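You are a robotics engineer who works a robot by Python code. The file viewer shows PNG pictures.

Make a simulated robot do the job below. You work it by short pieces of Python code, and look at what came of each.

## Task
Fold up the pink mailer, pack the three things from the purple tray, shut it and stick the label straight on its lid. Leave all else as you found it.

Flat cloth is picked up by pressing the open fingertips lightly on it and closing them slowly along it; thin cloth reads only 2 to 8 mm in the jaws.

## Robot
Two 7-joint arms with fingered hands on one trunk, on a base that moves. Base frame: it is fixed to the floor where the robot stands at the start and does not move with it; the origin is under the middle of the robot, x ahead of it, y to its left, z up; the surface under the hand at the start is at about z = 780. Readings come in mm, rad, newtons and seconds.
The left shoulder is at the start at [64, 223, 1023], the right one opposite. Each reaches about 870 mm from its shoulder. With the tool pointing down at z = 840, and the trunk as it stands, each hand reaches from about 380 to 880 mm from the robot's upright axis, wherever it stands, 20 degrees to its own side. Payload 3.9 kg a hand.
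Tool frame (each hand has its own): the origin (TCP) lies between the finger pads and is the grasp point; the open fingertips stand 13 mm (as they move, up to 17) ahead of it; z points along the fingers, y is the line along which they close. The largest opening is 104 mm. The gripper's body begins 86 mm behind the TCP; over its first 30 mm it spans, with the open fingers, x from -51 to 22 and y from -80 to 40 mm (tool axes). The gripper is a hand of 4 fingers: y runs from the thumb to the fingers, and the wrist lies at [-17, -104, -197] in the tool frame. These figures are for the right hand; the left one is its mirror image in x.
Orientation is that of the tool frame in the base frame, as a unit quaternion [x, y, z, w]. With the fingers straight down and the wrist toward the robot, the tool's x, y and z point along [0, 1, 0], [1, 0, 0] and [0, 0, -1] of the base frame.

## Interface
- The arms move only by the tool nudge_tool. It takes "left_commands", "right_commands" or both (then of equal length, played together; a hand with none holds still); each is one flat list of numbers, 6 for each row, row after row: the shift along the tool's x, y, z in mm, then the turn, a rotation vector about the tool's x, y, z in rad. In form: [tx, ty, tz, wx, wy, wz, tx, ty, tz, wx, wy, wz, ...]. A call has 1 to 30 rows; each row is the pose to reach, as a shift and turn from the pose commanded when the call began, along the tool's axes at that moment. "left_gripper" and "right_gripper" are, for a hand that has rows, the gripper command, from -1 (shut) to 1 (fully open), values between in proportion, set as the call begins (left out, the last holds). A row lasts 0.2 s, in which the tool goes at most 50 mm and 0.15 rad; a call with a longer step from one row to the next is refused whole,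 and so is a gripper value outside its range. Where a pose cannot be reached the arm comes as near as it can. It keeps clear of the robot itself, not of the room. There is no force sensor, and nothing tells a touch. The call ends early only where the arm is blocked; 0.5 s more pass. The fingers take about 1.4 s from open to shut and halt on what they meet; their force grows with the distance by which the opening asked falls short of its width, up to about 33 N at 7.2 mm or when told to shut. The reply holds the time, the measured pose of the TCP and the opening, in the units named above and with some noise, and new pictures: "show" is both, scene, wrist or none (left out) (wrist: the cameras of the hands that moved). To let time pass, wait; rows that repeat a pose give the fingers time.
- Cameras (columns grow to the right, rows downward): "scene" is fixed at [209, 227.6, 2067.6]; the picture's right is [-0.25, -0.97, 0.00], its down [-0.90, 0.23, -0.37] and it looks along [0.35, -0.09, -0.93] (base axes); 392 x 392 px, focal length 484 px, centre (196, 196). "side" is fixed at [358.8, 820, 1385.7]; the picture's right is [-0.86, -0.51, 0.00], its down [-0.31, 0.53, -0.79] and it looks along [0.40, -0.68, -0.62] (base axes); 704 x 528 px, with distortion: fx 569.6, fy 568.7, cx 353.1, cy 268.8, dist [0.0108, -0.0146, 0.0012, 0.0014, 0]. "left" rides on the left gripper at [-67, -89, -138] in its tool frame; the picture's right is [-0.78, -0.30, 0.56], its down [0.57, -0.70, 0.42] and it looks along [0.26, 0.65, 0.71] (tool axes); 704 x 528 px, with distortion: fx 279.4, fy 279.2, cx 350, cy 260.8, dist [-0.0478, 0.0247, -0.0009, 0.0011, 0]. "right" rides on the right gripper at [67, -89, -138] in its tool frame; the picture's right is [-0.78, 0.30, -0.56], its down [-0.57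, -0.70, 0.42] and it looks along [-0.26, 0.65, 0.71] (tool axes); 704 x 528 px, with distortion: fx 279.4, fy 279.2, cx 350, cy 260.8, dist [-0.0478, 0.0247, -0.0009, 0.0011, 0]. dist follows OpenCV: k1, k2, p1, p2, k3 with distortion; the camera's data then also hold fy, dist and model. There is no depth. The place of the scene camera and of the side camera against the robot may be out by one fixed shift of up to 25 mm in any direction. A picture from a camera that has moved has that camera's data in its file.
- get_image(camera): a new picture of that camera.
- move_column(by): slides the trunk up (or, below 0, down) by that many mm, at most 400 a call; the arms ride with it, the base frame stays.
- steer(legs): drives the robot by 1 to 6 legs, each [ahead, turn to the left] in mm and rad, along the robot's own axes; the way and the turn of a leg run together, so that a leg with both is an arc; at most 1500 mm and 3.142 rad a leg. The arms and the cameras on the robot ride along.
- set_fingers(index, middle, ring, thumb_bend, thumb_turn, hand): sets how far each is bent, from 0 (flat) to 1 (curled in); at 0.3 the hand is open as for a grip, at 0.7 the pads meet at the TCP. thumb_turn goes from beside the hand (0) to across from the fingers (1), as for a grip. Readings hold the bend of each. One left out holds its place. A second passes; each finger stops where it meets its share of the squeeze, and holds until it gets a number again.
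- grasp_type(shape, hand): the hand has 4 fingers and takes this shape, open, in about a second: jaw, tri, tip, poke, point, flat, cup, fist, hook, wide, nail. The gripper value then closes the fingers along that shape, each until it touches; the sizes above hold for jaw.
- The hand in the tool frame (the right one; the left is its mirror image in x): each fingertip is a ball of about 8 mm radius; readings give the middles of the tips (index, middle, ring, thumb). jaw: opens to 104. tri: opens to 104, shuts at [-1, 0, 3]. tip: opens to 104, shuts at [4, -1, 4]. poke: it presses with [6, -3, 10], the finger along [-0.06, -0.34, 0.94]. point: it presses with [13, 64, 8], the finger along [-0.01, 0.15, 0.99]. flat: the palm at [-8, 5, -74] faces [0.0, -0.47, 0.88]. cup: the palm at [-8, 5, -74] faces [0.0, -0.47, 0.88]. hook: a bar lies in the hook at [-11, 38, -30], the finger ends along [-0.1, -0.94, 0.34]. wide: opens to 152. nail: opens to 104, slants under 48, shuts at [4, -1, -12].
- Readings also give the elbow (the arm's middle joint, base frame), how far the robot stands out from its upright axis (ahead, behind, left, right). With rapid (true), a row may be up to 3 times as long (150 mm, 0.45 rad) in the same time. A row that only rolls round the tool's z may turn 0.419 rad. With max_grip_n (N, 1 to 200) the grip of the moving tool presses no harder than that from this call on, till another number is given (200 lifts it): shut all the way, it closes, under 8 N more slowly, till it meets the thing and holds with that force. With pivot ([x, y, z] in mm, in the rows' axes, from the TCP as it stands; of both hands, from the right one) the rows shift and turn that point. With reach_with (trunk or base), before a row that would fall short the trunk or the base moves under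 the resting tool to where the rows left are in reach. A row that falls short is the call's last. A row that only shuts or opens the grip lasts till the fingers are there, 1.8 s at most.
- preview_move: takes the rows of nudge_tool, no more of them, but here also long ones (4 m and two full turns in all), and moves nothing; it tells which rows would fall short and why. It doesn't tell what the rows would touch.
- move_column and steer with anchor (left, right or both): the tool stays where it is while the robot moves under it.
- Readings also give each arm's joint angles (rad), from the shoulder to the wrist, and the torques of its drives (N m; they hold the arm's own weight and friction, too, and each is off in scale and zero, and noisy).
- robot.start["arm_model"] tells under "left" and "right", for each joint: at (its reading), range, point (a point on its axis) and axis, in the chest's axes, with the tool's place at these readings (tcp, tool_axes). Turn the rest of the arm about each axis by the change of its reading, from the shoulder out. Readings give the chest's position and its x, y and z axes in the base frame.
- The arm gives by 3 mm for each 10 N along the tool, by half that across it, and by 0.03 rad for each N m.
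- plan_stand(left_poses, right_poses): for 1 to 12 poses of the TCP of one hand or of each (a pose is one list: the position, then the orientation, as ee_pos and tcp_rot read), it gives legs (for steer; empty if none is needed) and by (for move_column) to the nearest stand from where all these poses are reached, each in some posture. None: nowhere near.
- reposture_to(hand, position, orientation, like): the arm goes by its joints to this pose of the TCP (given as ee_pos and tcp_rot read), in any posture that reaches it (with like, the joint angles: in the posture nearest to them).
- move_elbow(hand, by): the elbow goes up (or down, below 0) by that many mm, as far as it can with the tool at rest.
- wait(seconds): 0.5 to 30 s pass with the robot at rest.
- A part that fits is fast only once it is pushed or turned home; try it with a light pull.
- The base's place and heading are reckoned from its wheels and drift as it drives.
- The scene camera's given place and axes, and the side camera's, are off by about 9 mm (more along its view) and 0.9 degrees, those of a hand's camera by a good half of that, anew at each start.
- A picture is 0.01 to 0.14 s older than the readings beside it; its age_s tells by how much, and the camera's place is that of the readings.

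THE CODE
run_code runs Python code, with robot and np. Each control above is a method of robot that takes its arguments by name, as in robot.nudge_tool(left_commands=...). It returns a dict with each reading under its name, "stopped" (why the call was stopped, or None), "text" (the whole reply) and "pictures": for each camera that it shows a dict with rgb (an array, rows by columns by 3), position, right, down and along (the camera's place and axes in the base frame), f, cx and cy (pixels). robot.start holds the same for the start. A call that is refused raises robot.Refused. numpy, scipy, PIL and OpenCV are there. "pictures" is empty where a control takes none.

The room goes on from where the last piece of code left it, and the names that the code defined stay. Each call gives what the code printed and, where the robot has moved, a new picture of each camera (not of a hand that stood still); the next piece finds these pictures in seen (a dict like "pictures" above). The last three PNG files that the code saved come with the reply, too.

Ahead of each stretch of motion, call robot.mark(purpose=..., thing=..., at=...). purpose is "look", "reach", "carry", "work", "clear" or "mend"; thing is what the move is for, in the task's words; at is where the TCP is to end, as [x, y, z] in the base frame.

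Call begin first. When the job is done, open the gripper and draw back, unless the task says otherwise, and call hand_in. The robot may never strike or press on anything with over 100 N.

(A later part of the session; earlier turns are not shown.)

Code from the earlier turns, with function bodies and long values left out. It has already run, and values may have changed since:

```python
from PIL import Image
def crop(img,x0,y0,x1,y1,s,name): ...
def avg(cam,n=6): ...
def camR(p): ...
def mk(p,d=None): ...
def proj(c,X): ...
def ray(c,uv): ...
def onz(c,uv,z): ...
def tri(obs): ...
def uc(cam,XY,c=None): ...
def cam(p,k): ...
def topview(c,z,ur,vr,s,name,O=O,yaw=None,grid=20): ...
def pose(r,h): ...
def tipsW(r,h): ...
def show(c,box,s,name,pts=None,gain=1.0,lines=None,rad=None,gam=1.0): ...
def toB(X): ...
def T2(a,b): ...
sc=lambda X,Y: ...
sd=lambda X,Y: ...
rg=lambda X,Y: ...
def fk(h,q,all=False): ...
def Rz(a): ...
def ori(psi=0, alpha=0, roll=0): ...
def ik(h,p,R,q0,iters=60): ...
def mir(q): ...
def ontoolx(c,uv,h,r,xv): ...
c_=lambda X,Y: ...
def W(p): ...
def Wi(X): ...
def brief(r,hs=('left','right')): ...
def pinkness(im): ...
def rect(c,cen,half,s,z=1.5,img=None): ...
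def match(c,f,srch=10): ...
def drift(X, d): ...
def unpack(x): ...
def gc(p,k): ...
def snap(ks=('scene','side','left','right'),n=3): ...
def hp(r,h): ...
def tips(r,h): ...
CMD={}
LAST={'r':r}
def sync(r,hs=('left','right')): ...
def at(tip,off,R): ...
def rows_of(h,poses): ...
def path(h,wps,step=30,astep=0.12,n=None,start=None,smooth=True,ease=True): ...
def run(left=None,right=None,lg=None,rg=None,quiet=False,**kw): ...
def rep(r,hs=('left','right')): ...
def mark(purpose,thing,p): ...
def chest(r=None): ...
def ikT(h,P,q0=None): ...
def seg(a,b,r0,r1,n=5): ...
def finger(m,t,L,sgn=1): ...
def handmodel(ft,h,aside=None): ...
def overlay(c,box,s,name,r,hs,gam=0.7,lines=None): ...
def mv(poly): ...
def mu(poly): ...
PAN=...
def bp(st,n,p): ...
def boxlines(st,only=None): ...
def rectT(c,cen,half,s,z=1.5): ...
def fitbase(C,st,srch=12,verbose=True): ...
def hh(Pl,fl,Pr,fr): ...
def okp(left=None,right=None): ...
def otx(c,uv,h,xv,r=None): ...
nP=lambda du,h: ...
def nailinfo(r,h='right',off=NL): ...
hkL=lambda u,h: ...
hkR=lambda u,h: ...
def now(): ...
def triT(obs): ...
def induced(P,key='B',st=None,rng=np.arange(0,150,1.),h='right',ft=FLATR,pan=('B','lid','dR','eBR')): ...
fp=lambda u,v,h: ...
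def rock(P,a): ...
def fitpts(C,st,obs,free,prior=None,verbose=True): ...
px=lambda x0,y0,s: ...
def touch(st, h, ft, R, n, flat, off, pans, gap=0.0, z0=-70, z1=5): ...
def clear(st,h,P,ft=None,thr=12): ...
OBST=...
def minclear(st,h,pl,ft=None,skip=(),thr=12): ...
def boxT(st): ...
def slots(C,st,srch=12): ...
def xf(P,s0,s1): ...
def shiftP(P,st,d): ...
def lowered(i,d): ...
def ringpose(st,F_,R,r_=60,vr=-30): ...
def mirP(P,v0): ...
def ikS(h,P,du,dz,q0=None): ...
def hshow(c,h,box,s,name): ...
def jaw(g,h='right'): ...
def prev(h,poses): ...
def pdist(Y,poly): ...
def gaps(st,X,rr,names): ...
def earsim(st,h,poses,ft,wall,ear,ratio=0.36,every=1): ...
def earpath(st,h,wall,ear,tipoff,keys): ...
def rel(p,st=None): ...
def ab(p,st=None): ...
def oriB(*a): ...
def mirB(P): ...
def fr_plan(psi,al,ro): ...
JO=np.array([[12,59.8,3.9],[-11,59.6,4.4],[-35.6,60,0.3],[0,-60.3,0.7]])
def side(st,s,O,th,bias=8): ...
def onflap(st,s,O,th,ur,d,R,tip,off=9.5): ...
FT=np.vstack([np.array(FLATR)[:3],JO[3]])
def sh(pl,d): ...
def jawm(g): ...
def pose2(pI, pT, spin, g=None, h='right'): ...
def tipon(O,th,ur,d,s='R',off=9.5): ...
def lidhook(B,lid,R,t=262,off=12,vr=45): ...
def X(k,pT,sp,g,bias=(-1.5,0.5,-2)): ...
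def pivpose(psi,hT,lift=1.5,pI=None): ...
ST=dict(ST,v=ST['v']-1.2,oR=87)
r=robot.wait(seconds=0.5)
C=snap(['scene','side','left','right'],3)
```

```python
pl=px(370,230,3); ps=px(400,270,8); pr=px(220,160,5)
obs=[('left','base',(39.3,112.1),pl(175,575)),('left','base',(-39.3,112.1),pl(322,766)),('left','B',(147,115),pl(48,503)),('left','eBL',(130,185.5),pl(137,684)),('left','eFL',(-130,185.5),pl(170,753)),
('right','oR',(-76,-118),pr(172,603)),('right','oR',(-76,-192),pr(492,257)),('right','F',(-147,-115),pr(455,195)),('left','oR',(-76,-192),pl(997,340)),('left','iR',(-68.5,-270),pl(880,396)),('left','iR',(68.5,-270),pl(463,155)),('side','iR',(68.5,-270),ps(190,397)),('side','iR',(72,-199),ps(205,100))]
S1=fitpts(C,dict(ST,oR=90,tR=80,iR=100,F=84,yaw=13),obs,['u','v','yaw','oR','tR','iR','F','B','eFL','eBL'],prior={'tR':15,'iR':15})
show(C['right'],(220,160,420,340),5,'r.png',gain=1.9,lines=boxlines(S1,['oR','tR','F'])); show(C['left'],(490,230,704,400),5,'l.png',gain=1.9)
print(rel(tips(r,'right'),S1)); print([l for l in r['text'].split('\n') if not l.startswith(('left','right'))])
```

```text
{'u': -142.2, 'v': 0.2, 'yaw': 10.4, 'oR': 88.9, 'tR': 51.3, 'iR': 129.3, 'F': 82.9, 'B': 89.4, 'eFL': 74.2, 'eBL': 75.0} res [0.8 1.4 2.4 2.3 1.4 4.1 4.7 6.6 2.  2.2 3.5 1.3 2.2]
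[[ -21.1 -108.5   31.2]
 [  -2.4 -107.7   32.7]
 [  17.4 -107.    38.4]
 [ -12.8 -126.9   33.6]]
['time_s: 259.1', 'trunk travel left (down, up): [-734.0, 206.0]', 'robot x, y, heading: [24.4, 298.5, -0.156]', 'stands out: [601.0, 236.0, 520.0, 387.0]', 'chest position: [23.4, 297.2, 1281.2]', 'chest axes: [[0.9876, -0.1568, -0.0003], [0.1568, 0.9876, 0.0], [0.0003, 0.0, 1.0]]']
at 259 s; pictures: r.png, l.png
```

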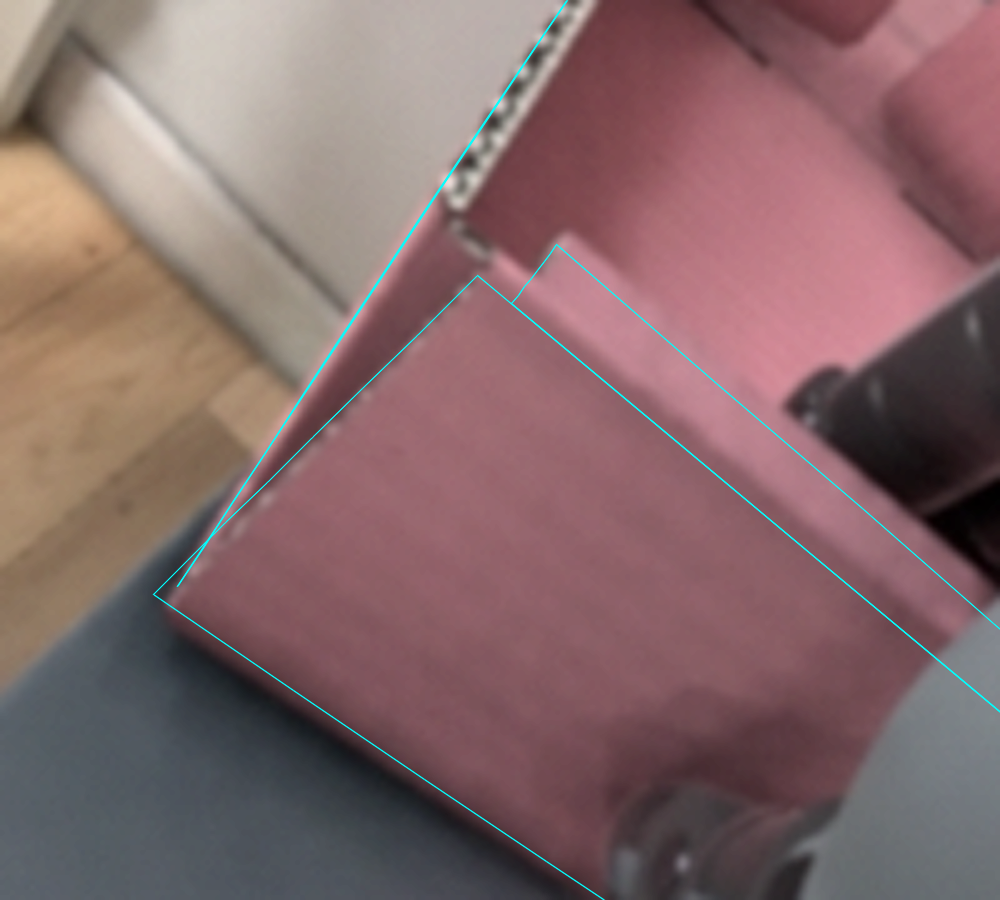

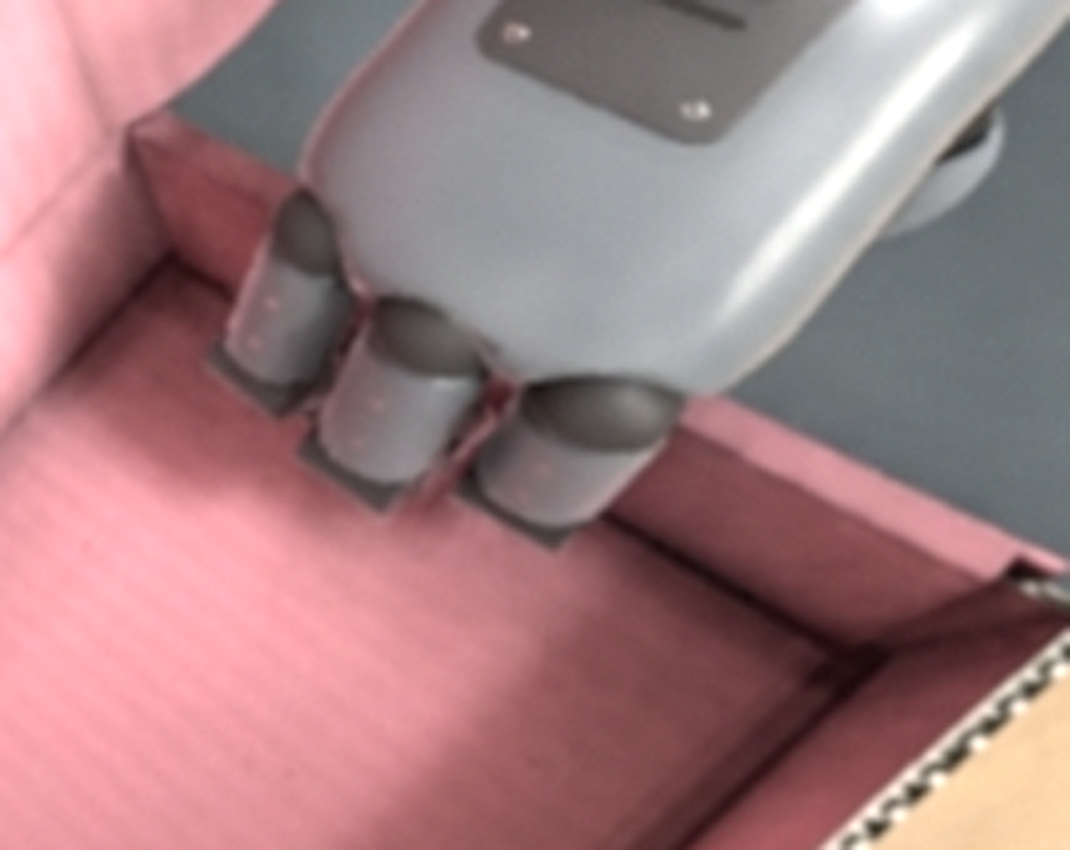

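```python
def solid(st,names):
    L=[]
    for n in names:
        R,t=boxT(st)[n]; poly=np.array(PAN[n][3]+[PAN[n][3][0]] if isinstance(PAN[n][3],list) else np.vstack([PAN[n][3],PAN[n][3][:1]]),float)
        L.append(t+np.c_[poly,np.full(len(poly),-1.5)]@R.T)
    return L
S2=fitpts(C,dict(S1,tR=75,iR=105),obs,['u','v','yaw','h','roll','oR','F','B','eFL','eBL'],prior={'h':3,'roll':2})
ims=[];ims2=[]
for T_ in (50,70,90):
    S=dict(S2,tR=T_,iR=180-T_); 
    print(T_,[np.round(proj(C['right'],bp(S,'tR',(-72,v,-1.5)))[0]*5-[1100,800]) for v in (-192,-199)],[np.round(proj(C['side'],bp(S,'iR',(68.5,-270,-1.5)))[0]*8-[3200,2160])])
    ims.append(show(C['right'],(295,190,365,250),6,None,gain=2,lines=solid(S,['oR','tR'])))
    ims2.append(show(C['side'],(415,275,485,345),6,None,gain=2.4,lines=solid(S,['iR','tR'])))
Image.fromarray(np.vstack([np.hstack(ims),np.hstack(ims2)])).save('w.png')
show(C['right'],(295,190,365,250),14,'r.png',gain=2.2)
```

```text
{'u': -142.0, 'v': -1.2, 'yaw': 10.6, 'h': 0.7, 'roll': -1.3, 'oR': 88.4, 'F': 83.5, 'B': 88.5, 'eFL': 73.6, 'eBL': 74.7} res [1.3 0.6 2.4 1.9 0.8 3.1 1.6 0.2 1.2 2.5 2.9 1.6 2.5]
50 [array([538., 287.]), array([584., 227.])] [array([178., 389.])]
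70 [array([541., 283.]), array([577., 228.])] [array([175., 401.])]
90 [array([543., 279.]), array([565., 237.])] [array([173., 411.])]
at 259 s; pictures: w.png, r.png
```

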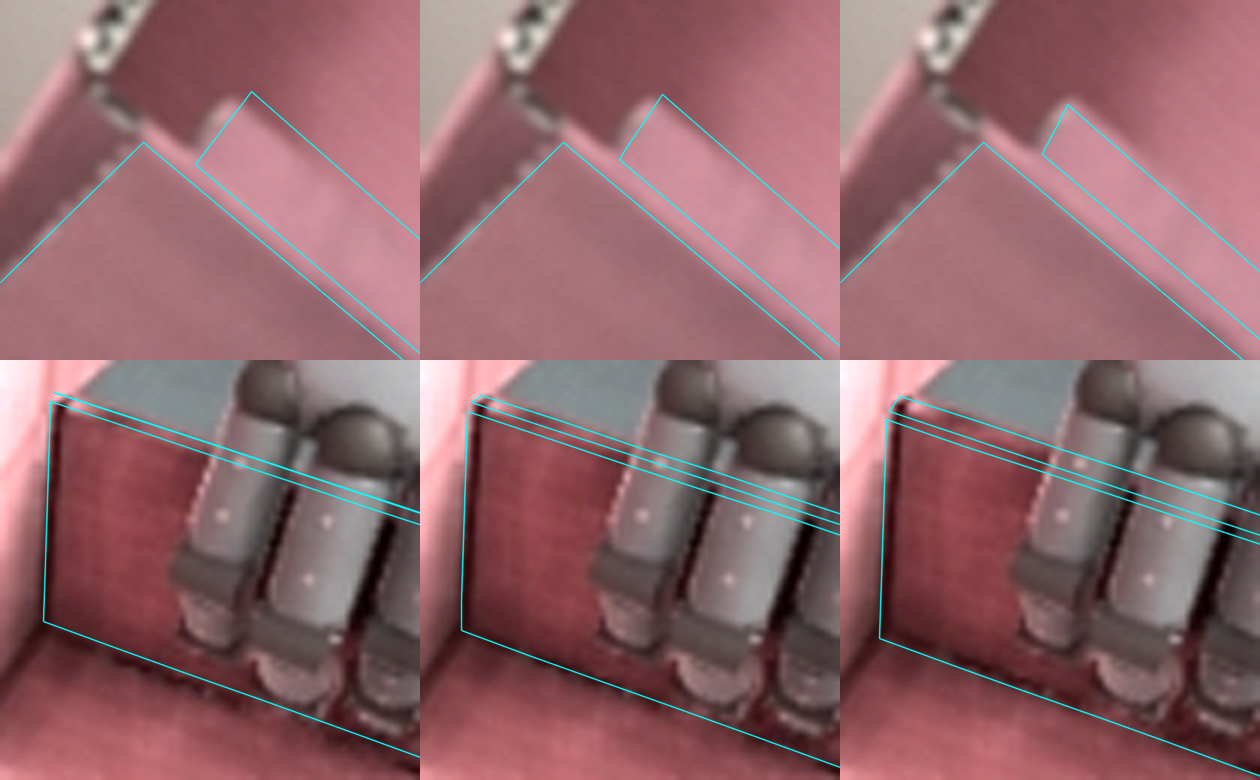

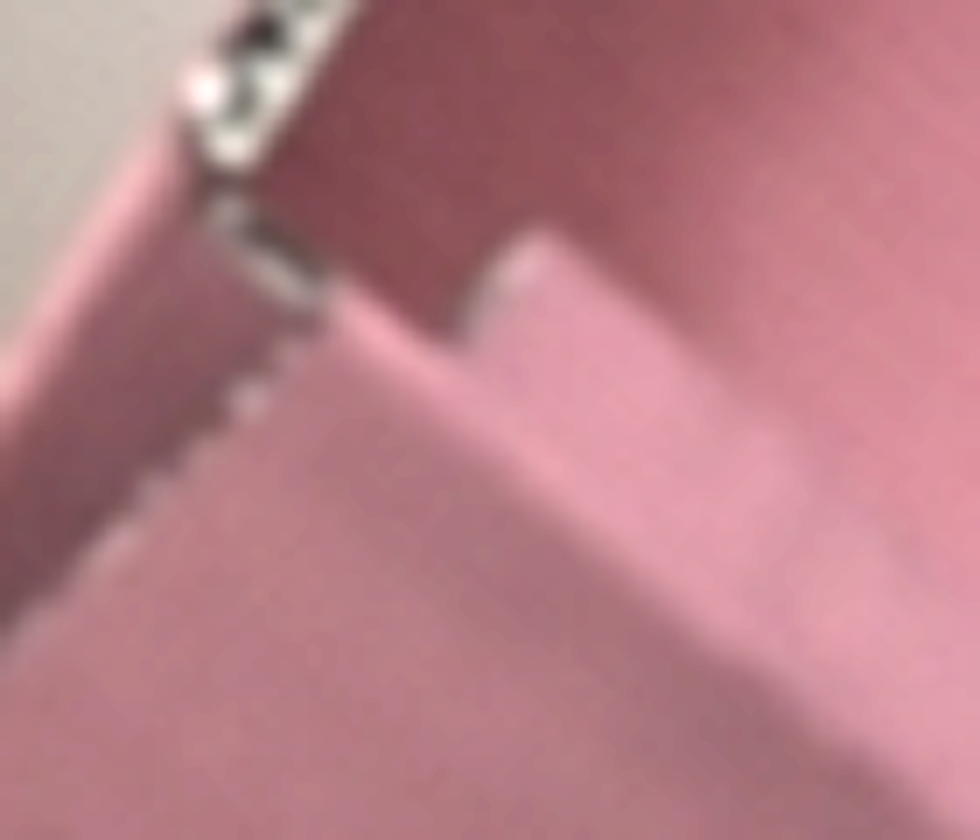

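```python
import inspect
print(PAN)
C=snap()
show(C['side'],(150,100,600,480),2.4,'a.png')
show(C['right'],(0,0,704,528),1.6,'b.png')
show(C['scene'],(100,100,330,330),4,'c.png')
```

```text
{'base': (None, None, None, [(-74, -118), (74, -118), (74, 118), (-74, 118)]), 'F': ('base', (-74, 0), array([0., 1., 0.]), [(-74, -115), (-74, 115), (-147, 115), (-147, -115)]), 'B': ('base', (74, 0), array([-0., -1., -0.]), [(74, -115), (74, 115), (147, 115), (147, -115)]), 'eFL': ('F', (0, 115), array([1., 0., 0.]), [(-78, 115), (-146, 115), (-143, 160), (-130, 185.5), (-78, 185.5)]), 'eFR': ('F', (0, -115), array([-1., -0., -0.]), [(-78, -115), (-146, -115), (-143, -160), (-130, -185.5), (-78, -185.5)]), 'eBL': ('B', (0, 115), array([1., 0., 0.]), [(78, 115), (146, 115), (143, 160), (130, 185.5), (78, 185.5)]), 'eBR': ('B', (0, -115), array([-1., -0., -0.]), [(78, -115), (146, -115), (143, -160), (130, -185.5), (78, -185.5)]), 'oL': ('base', (0, 118), array([1., 0., 0.]), [(-76, 118), (76, 118), (76, 192), (-76, 192)]), 'tL': ('oL', (0, 192), array([1., 0., 0.]), [(-72, 192), (72, 192), (72, 199), (-72, 199)]), 'iL': ('tL', (0, 199), array([1., 0., 0.]), [(-72, 199), (72, 199), (68.5, 270), (-68.5, 270)]), 'oR': ('base', (0, -118), array([-1., -0., -0.]), [(-76, -118), (76, -118), (76, -192), (-76, -192)]), 'tR': ('oR', (0, -192), array([-1., -0., -0.]), [(-72, -192), (72, -192), (72, -199), (-72, -199)]), 'iR': ('tR', (0, -199), array([-1., -0., -0.]), [(-72, -199), (72, -199), (68.5, -270), (-68.5, -270)]), 'lid': ('B', (147, 0), array([-0., -1., -0.]), [(147, -107), (147, 107), (292, 107), (292, -107)]), 'tuck': ('lid', (292, 0), array([-0., -1., -0.]), [(292, -103), (292, 103), (342, 103), (354, 96), (359, 84), (359, -84), (354, -96), (342, -103)]), 'dL': ('lid', (0, 107), array([1.,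 0., 0.]), [(149, 107), (152, 120), (162, 138), (185, 157), (210, 171.5), (263, 171.5), (285, 107)]), 'dR': ('lid', (0, -107), array([-1., -0., -0.]), [(149, -107), (152, -120), (162, -138), (185, -157), (210, -171.5), (263, -171.5), (285, -107)])}
at 259 s; pictures: a.png, b.png, c.png
```

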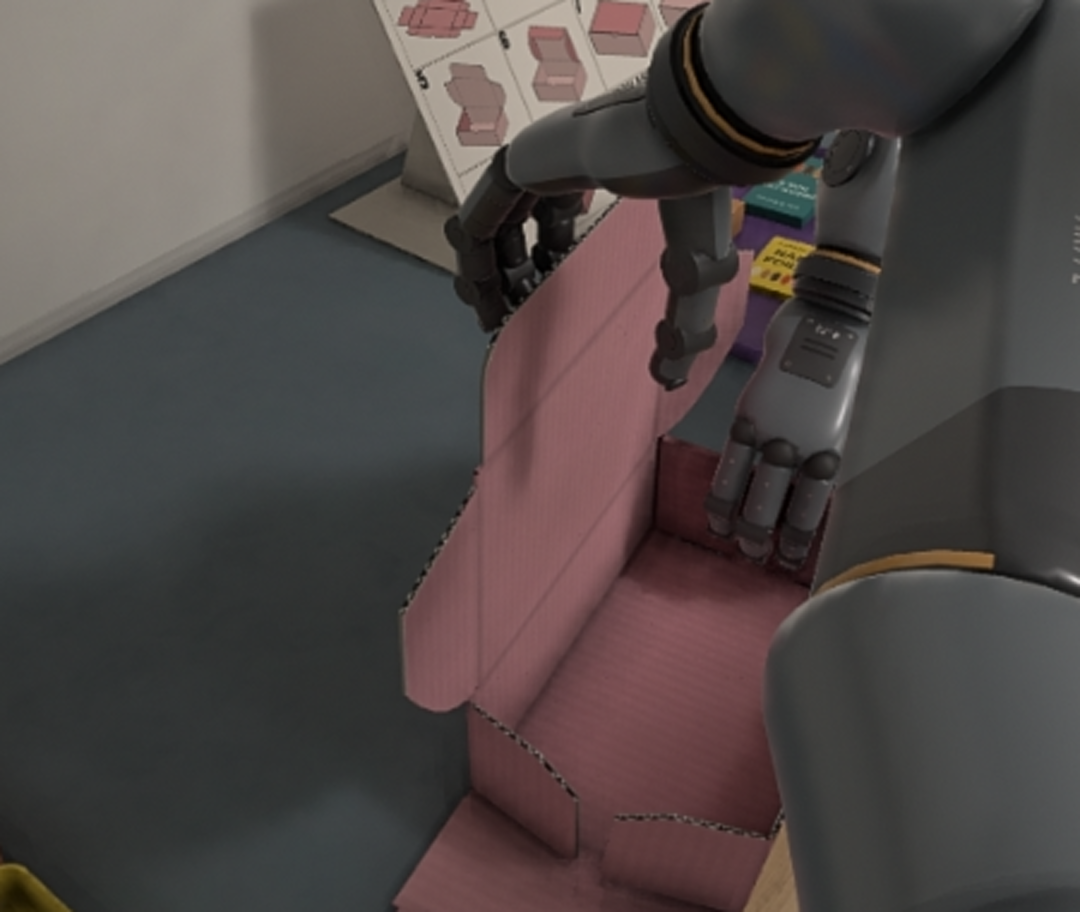

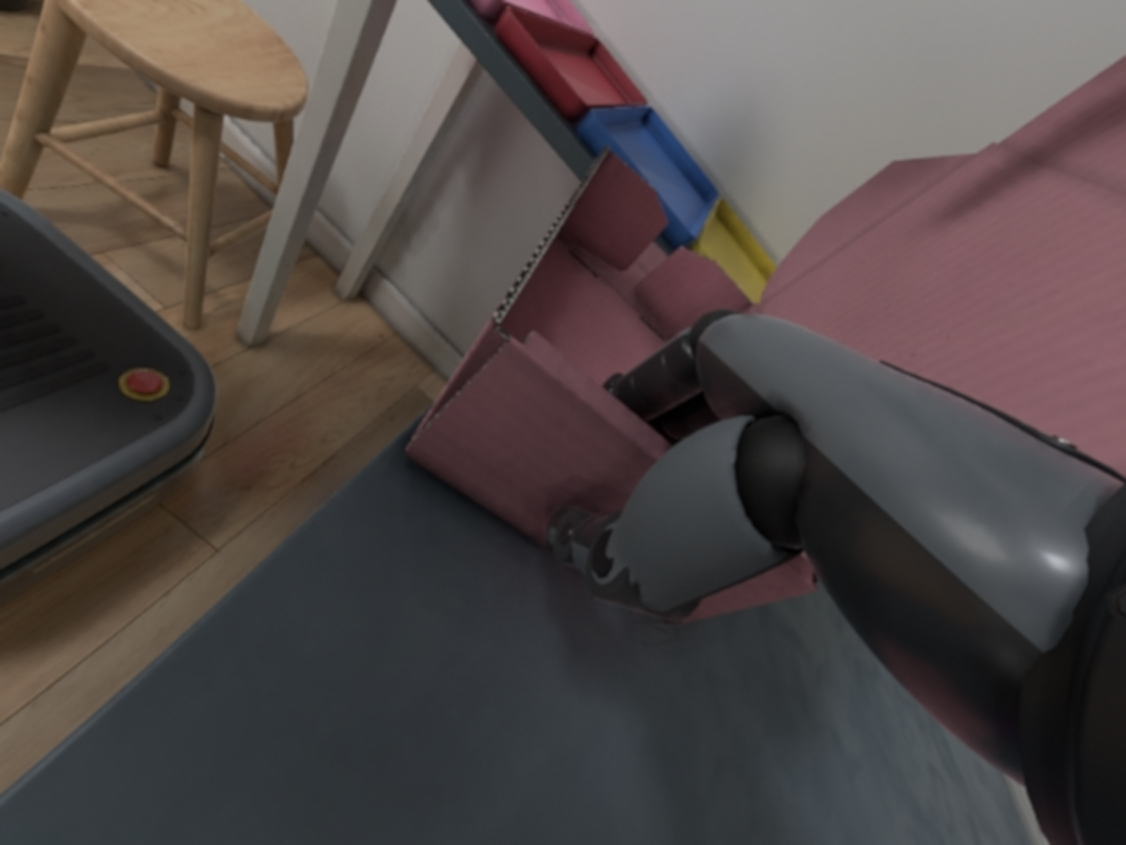

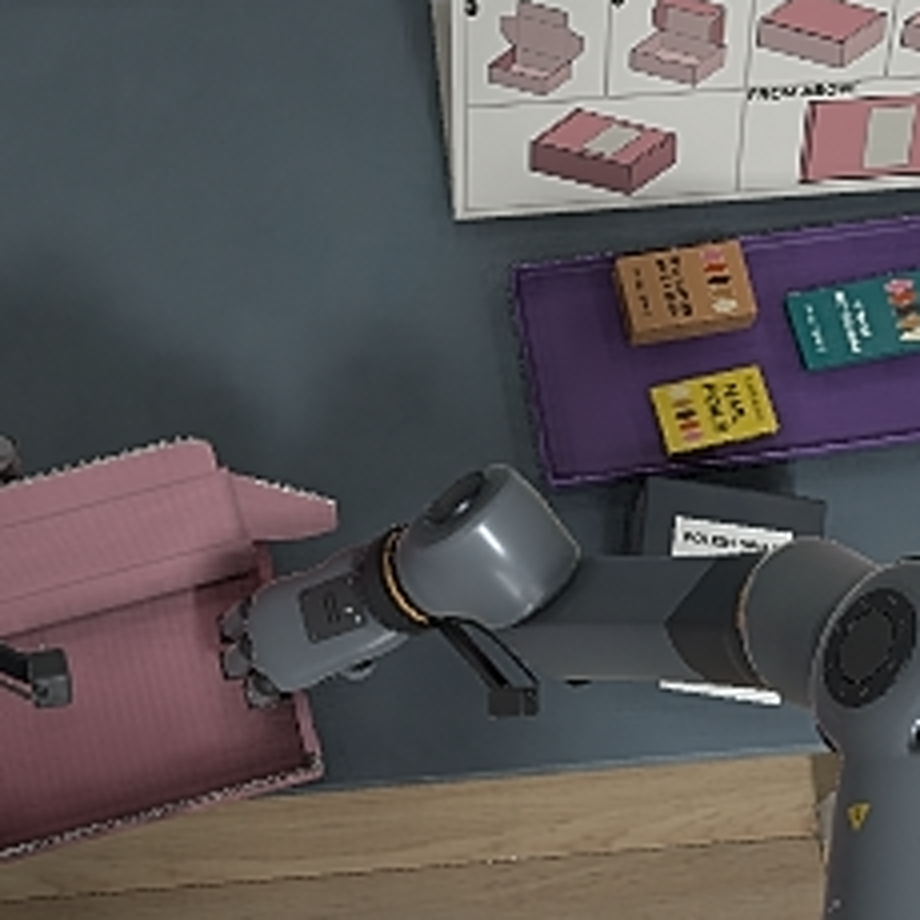

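```python
print(LAST['r']['text'][:2500])
C=snap(n=6)
show(C['left'],(0,0,704,528),1.6,'a.png',gain=1.3)
show(C['side'],(400,265,510,365),9,'b.png',gain=2.0)
show(C['right'],(240,170,440,370),5,'c.png',gain=1.6)
```

```text
time_s: 259.1
left_ee_pos: [569.7, 346.2, 1045.0]
left_tcp_rot: [0.794, 0.607, 0.014, 0.018]
left_finger_gap: 56.8
left_shape: jaw
left_bend: [0.48, 0.48, 0.48, 0.48, 1.0]
left_fingertips: [[-10.1, 35.8, 4.3], [11.1, 36.0, 3.8], [32.3, 35.8, 0.3], [-0.9, -36.8, 2.8]]
left_joint angles: [0.609, 1.061, -0.819, 2.299, 0.55, -1.363, 1.124]
left_joint torques: [13.39, 7.79, 10.97, 5.4, -1.81, 0.25, 0.09]
left_elbow: [319.9, 703.6, 1176.0]
right_ee_pos: [513.8, 187.0, 813.4]
right_tcp_rot: [-0.007, 0.998, 0.047, 0.034]
right_finger_gap: 12.7
right_shape: jaw
right_bend: [0.67, 0.66, 0.65, 0.67, 1.0]
right_fingertips: [[7.9, 12.9, 3.3], [-10.9, 13.9, 3.2], [-31.0, 15.1, -1.1], [-0.7, -5.2, -0.2]]
right_joint angles: [1.429, 0.654, -2.311, 1.44, 0.393, 0.457, 0.686]
right_joint torques: [18.2, 3.62, 8.68, -2.36, 0.25, 0.31, -0.13]
right_elbow: [336.4, -69.0, 1264.6]
trunk travel left (down, up): [-734.0, 206.0]
robot x, y, heading: [24.4, 298.5, -0.156]
stands out: [601.0, 236.0, 520.0, 387.0]
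chest position: [23.4, 297.2, 1281.2]
chest axes: [[0.9876, -0.1568, -0.0003], [0.1568, 0.9876, 0.0], [0.0003, 0.0, 1.0]]
at 259 s; pictures: a.png, b.png, c.png
```

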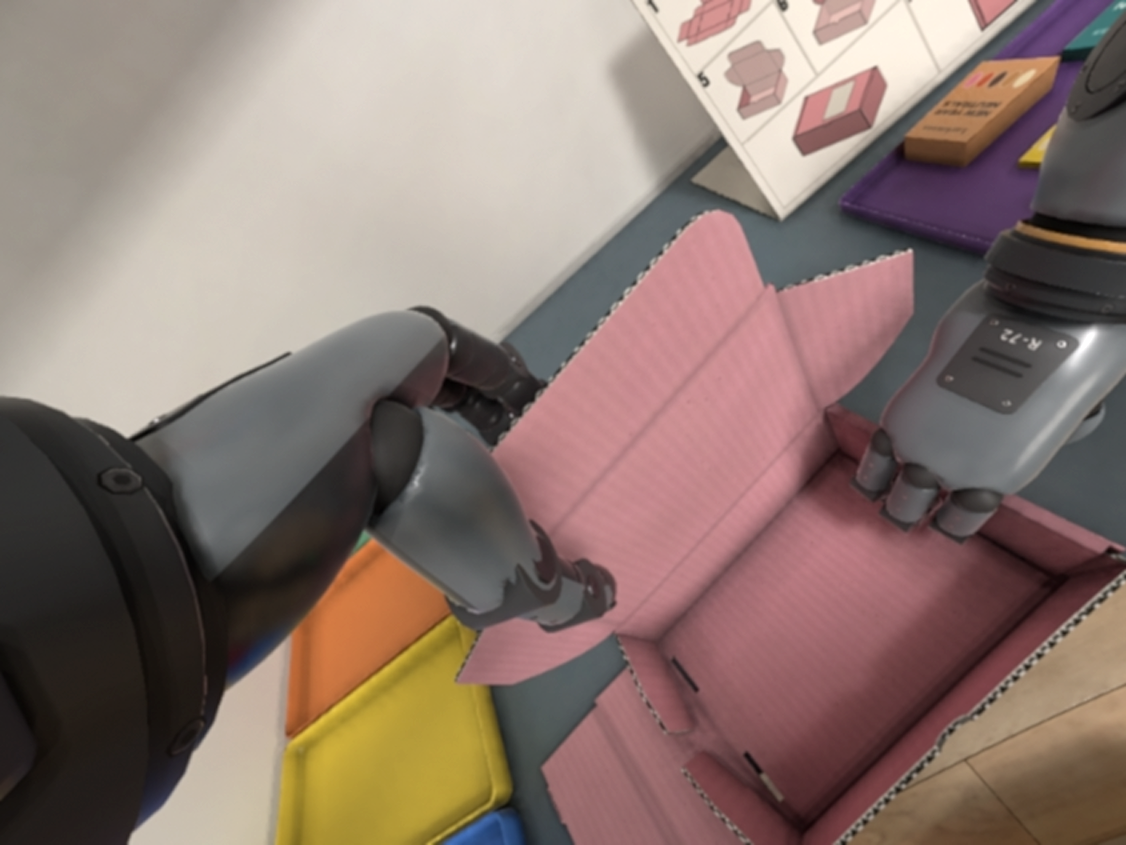

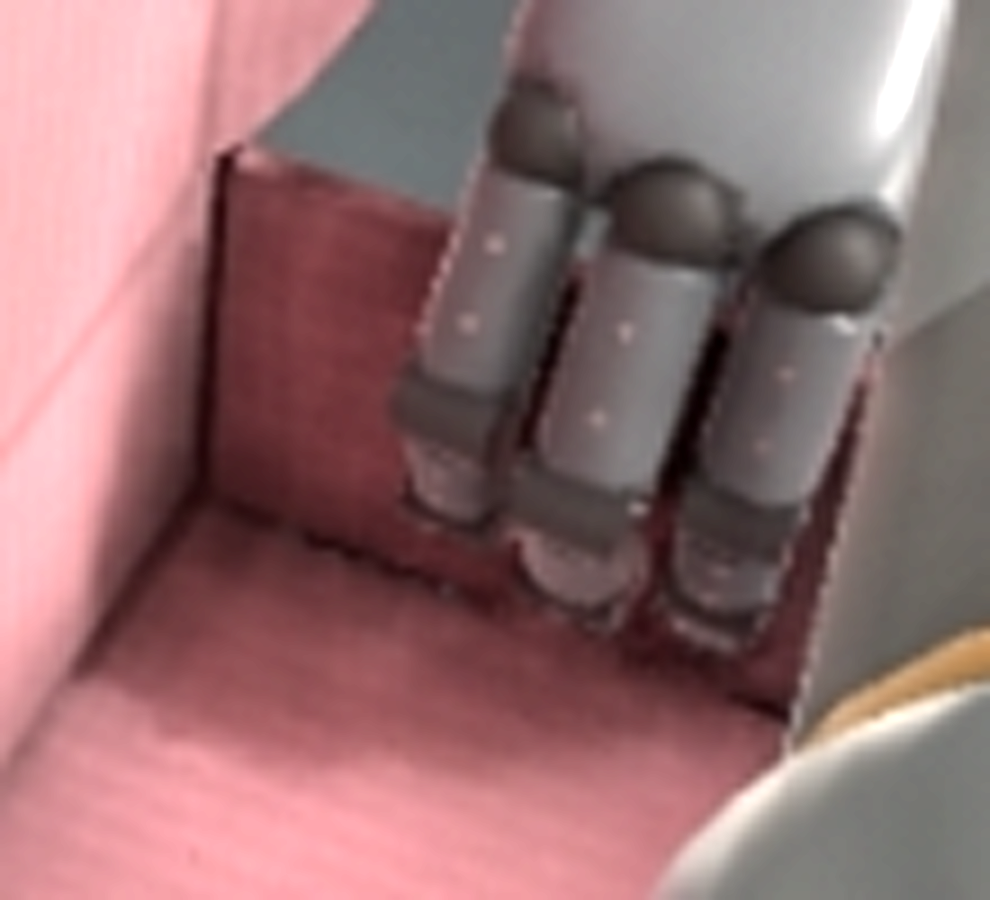

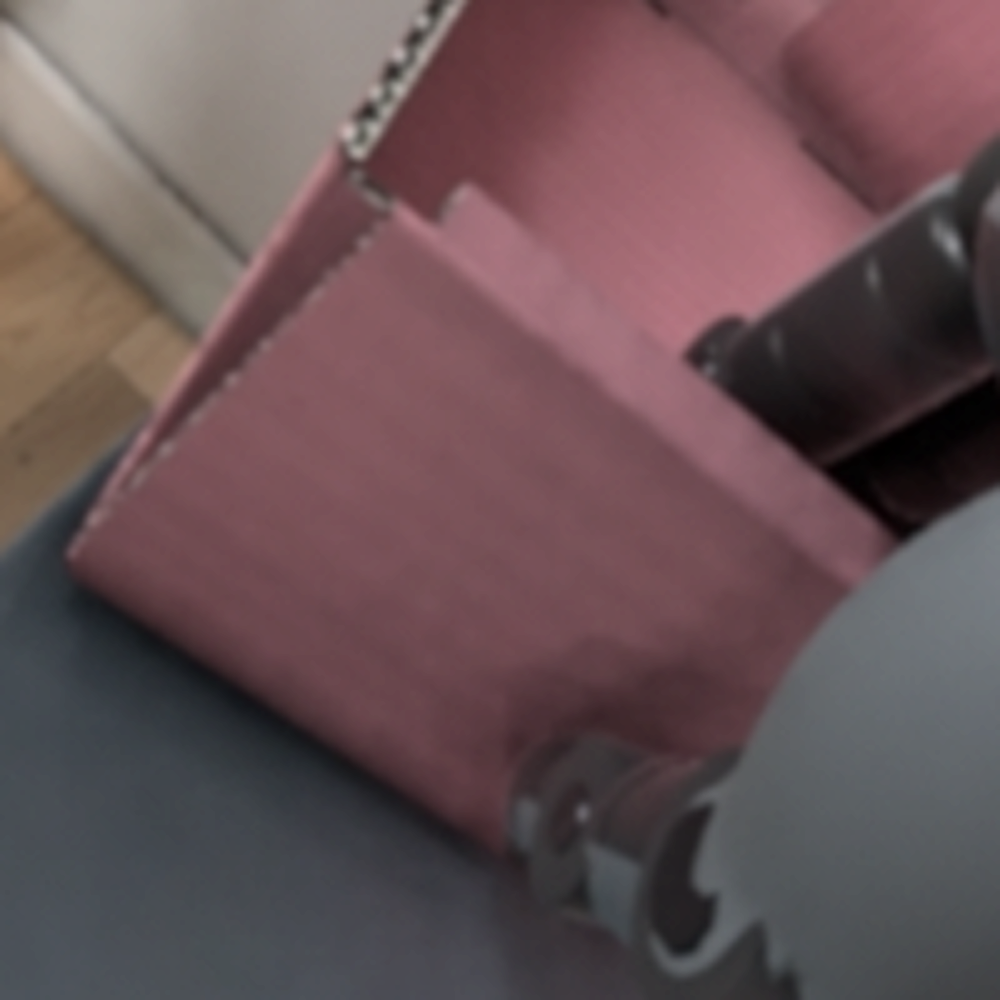

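```python
C0=C
ST=dict(S2,h=0,roll=0,tR=88,iR=92)
P0=CMD['right']
P1=(P0[0]+[0,0,-8],P0[1])
mark('work','pink mailer: press the right inner wall down into its slots',P1[0])
r=run(right=path('right',[P1],n=3))
print(r['right_joint torques'])
C=snap(n=6)
a=show(C0['right'],(240,170,440,370),3.5,None,gain=1.6); b=show(C['right'],(240,170,440,370),3.5,None,gain=1.6)
Image.fromarray(np.hstack([a,b])).save('a.png')
a=show(C0['side'],(400,265,510,365),6.5,None,gain=2); b=show(C['side'],(400,265,510,365),6.5,None,gain=2)
Image.fromarray(np.hstack([a,b])).save('b.png')
a=show(C0['left'],(500,230,704,430),3.5,None,gain=1.6); b=show(C['left'],(500,230,704,430),3.5,None,gain=1.6)
Image.fromarray(np.hstack([a,b])).save('c.png')
```

```text
right tcp [-133.3 -120.9   28.8] err [ 0.7 -0.5  3.8] aerr [ 0.6  0.2 -0. ] gap 11.9 q [  81.   37. -132.   81.   23.   27.   39.] elb [-270. -400.  478.]
    tips [[-143.2, -109.2, 26.2], [-124.9, -105.1, 27.7], [-105.5, -100.9, 33.5], [-131.7, -125.9, 28.5]] bend [0.67, 0.66, 0.65, 0.67, 1.0]
[13.73, 3.6, 4.63, -3.02, -0.04, -0.38, -0.29]
at 260 s; pictures: scene, right, side, a.png, b.png, c.png
```

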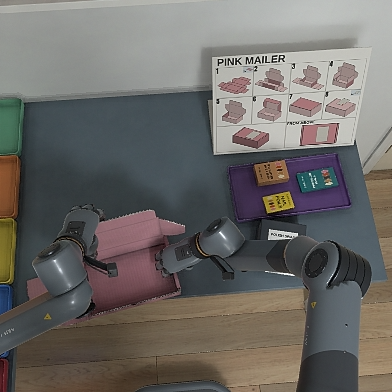

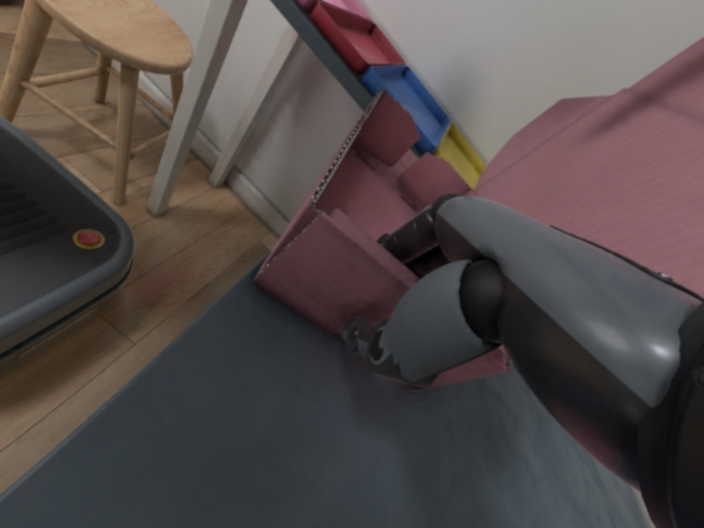

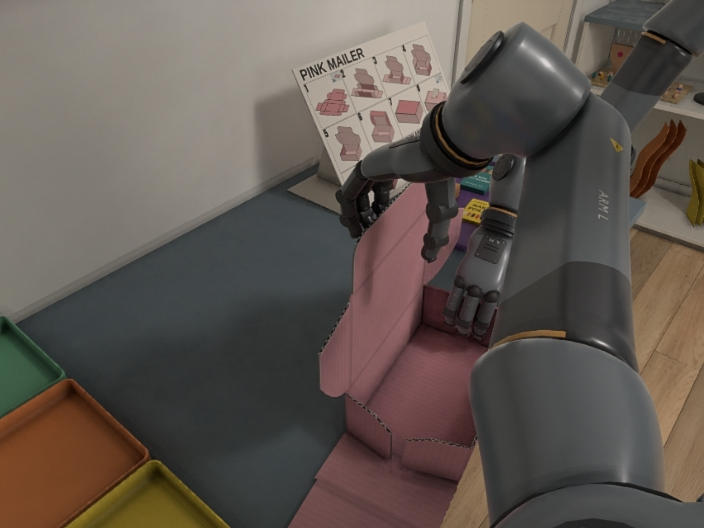

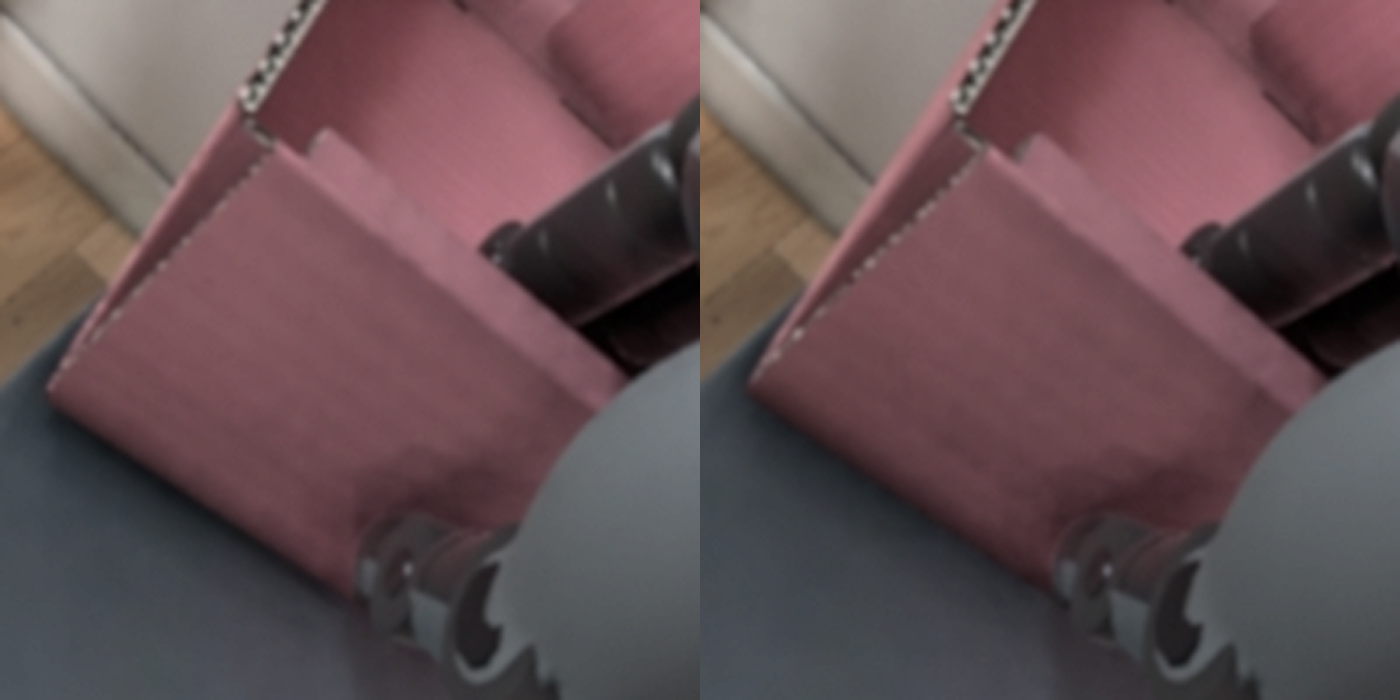

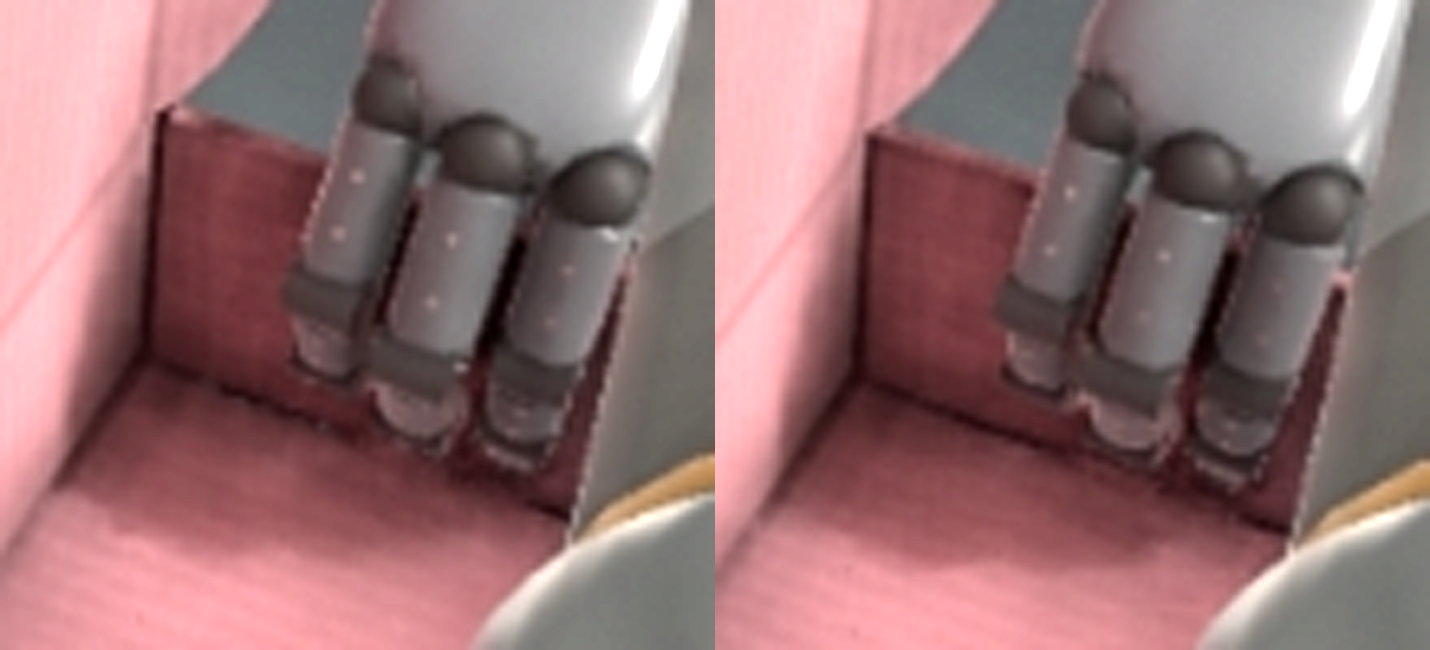

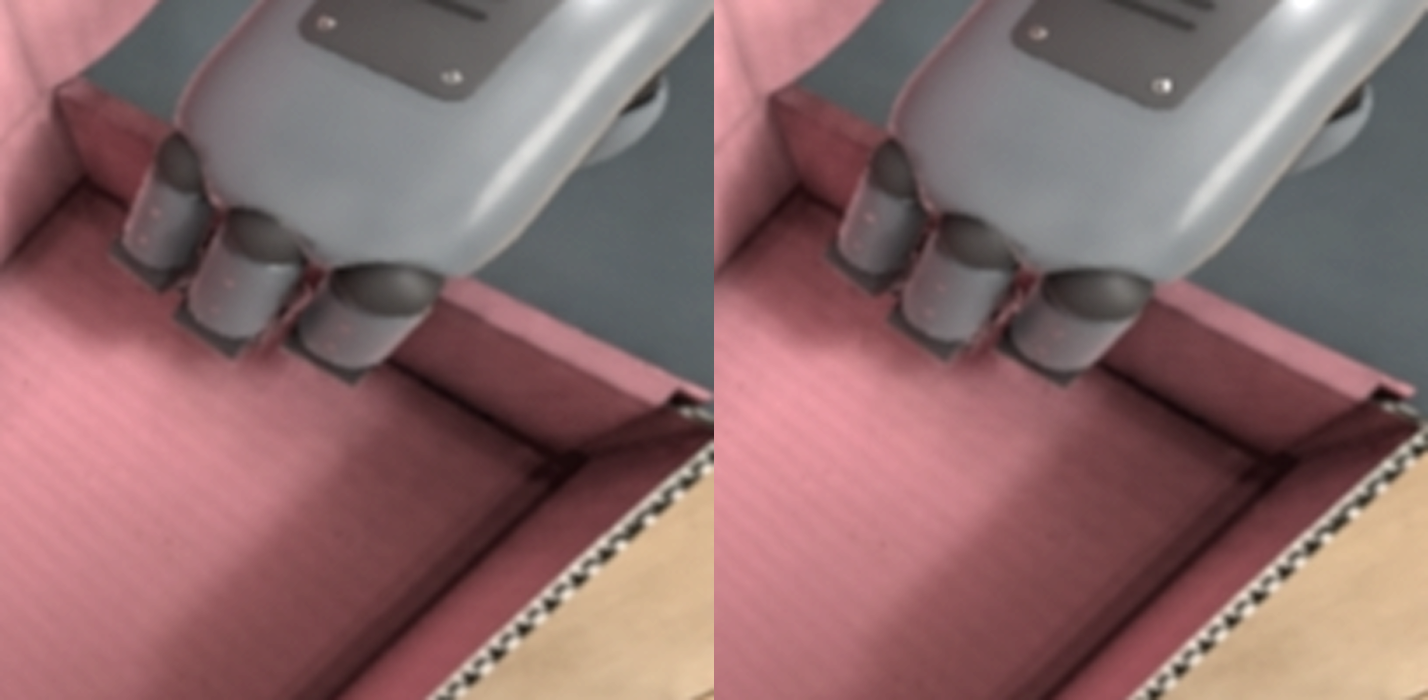

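```python
import linecache
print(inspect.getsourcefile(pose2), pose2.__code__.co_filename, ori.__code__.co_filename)
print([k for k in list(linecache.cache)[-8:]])
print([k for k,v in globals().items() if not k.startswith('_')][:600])
```

```text
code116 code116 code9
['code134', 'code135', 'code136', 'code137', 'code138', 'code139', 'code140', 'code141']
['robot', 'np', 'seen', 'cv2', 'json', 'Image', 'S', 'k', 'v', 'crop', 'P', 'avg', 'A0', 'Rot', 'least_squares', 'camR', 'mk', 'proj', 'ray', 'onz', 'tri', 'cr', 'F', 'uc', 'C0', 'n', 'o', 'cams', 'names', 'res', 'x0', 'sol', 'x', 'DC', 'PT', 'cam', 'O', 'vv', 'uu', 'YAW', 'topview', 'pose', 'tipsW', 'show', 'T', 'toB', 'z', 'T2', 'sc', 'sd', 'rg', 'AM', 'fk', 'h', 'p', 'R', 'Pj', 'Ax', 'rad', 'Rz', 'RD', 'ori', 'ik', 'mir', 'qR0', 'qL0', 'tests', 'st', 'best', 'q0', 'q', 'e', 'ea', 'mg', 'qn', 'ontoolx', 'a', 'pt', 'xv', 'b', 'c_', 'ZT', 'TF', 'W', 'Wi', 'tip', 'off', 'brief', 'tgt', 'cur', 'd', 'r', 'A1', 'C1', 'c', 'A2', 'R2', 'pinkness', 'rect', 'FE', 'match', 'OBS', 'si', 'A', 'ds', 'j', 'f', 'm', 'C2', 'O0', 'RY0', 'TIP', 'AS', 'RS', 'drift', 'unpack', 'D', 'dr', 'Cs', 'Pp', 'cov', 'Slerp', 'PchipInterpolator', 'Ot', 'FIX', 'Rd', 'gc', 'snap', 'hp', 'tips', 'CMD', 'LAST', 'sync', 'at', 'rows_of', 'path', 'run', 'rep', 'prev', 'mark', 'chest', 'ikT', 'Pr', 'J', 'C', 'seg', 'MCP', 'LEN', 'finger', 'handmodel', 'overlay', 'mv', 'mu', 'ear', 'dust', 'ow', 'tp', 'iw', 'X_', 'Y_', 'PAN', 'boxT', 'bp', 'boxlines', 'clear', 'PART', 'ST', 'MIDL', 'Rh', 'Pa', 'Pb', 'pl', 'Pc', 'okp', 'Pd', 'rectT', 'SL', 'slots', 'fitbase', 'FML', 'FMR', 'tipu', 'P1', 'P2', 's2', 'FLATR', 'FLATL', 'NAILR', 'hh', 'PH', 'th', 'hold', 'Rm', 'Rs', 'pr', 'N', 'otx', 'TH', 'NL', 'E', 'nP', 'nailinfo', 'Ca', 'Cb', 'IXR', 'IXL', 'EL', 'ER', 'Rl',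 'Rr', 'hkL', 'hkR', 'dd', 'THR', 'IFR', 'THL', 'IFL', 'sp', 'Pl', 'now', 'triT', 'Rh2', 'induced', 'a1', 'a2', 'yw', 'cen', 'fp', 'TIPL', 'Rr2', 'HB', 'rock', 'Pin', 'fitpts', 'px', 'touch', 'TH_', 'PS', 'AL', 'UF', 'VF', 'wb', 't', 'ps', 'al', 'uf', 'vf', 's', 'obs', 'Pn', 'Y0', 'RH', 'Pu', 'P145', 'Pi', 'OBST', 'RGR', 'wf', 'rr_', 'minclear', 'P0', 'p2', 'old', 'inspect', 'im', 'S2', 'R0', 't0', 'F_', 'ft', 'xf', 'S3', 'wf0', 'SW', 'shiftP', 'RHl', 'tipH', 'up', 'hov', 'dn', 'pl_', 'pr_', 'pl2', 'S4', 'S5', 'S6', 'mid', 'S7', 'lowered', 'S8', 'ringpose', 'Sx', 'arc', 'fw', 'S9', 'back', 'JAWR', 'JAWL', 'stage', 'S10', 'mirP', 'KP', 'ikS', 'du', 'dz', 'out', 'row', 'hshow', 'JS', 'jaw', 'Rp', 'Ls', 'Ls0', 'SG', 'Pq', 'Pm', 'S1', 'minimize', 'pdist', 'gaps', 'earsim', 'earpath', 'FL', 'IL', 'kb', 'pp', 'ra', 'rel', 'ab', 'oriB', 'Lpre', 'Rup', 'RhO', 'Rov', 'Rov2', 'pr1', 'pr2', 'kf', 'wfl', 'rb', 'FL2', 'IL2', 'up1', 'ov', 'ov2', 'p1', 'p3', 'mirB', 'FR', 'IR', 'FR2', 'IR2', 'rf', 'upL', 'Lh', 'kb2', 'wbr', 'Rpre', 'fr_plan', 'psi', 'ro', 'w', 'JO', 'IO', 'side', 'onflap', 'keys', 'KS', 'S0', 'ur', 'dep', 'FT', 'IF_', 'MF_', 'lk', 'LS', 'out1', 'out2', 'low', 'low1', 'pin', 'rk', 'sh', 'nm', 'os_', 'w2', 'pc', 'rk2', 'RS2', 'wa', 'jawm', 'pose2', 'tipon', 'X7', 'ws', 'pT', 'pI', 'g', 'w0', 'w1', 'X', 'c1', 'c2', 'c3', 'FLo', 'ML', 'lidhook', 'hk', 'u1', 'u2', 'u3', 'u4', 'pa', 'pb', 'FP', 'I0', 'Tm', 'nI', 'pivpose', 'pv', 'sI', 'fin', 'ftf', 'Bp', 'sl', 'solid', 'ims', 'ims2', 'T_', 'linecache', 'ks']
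at 260 s; pictures: none, as the robot has not moved
```

```python
print(OBST)
C=snap(n=3)
ST=dict(ST,tR=92,iR=88)
S1=fitbase(C,ST,8)
show(C['scene'],(0,60,260,392),3.2,'a.png',lines=boxlines(ST)+[[(-700,283,0),(300,283,0)],[(-202,283,-1.5),(-202,-600,-1.5)]])
show(C['right'],(0,0,704,528),1.5,'b.png',lines=boxlines(ST)+[[(-700,283,0),(-500,283,0),(-300,283,0),(0,283,0),(300,283,0)],[(-202,283,-1.5),(-202,0,-1.5),(-202,-200,-1.5)]])
MX=np.array([-1,1,1.])
FTL=FT*MX; JOL=JO*MX
for dv in (0,-60,-100):
    S=dict(ST,v=ST['v']+dv,F=83.5,B=83.5)
    for k in [(0,0,-53,30,(-24,33,0),20),(30,0,-44,40,(-24,34,0),9.5),(88,0,-25,47,(-24,35,0),9.5)]:
        Sx,P=onflap(S,'L',k[0],k[1],k[2],k[3],oriB(*k[4]),FTL[0],k[5])
        q,e,ea,J,mg=ikT('left',P,np.array(LAST['r']['left_joint angles']))
        print(dv,k[:2],P[0].round(),clear(Sx,'left',P,FTL,25),np.degrees(q).round(),round(e),round(ea,2),'wrist',(P[0]+P[1]@[17,-104,-197]).round())
```

```text
[('table', array([-204., -700.,  -70.]), array([450. , 290. ,  -1.5])), ('printer', array([-160., -480.,    0.]), array([ -15., -337.,   75.])), ('label', array([-190., -430.,   70.]), array([ -55., -348.,   76.])), ('ptray', array([  -8., -640.,    0.]), array([ 185., -292.,   13.])), ('brown', array([  90., -465.,    0.]), array([ 165., -365.,   33.])), ('trays', array([-640.,  283.,  -70.]), array([450., 640.,  24.])), ('sheet', array([ 200., -700.,    0.]), array([ 450., -255.,  300.]))]
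few slots [('left', array([ 39.3, 112.1]), array([-124.6,  117.1]), np.float32(0.8603292))]
0 (0, 0) [-296.  244.  -92.] {'iL': (5.5, 'i8', 'out'), 'table': (5.9, 'm11'), 'trays': (-52.0, 'wrist')} [-30.   7.   9.  71. -47.  42.  42.] 0 0.0 wrist [-482.  306.   16.]
0 (30, 0) [-286.  244.  -21.] {'iL': (0.0, 'i11', 'out'), 'trays': (-6.2, 'flange')} [-37.   9.   8.  87. -53.  36.  54.] 0 0.0 wrist [-473.  306.   84.]
0 (88, 0) [-249.  153.   53.] {'iL': (0.0, 'i11', 'out')} [-14.  72. -50. 107. -93. -39. 148.] 0 0.01 wrist [-437.  216.  155.]
-60 (0, 0) [-296.  184.  -92.] {'iL': (5.5, 'i8', 'out'), 'table': (5.9, 'm11'), 'trays': (-15.0, 'wrist')} [   3.   59.  -79.   75. -100.  -54.  166.] 0 0.01 wrist [-482.  246.   16.]
-60 (30, 0) [-286.  184.  -21.] {'iL': (0.0, 'i11', 'out'), 'trays': (17.3, 'wrist')} [ -4.  70. -69.  92. -99. -49. 160.] 0 0.01 wrist [-473.  246.   84.]
-60 (88, 0) [-249.   93.   53.] {'iL': (0.0, 'i11', 'out')} [-16.  62. -50. 109. -88. -37. 133.] 0 0.0 wrist [-437.  156.  155.]
-100 (0, 0) [-296.  144.  -92.] {'iL': (5.5, 'i8', 'out'), 'table': (5.9, 'm11')} [  1.  56. -77.  77. -99. -52. 160.] 0 0.01 wrist [-482.  206.   16.]
-100 (30, 0) [-286.  144.  -21.] {'iL': (0.0, 'i11', 'out')} [ -6.  65. -66.  94. -97. -47. 153.] 0 0.01 wrist [-473.  206.   84.]
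-100 (88, 0) [-249.   53.   53.] {'iL': (0.0, 'i11', 'out')} [-14.  56. -54. 109. -84. -39. 124.] 0 0.0 wrist [-437.  116.  155.]
at 260 s; pictures: a.png, b.png
```

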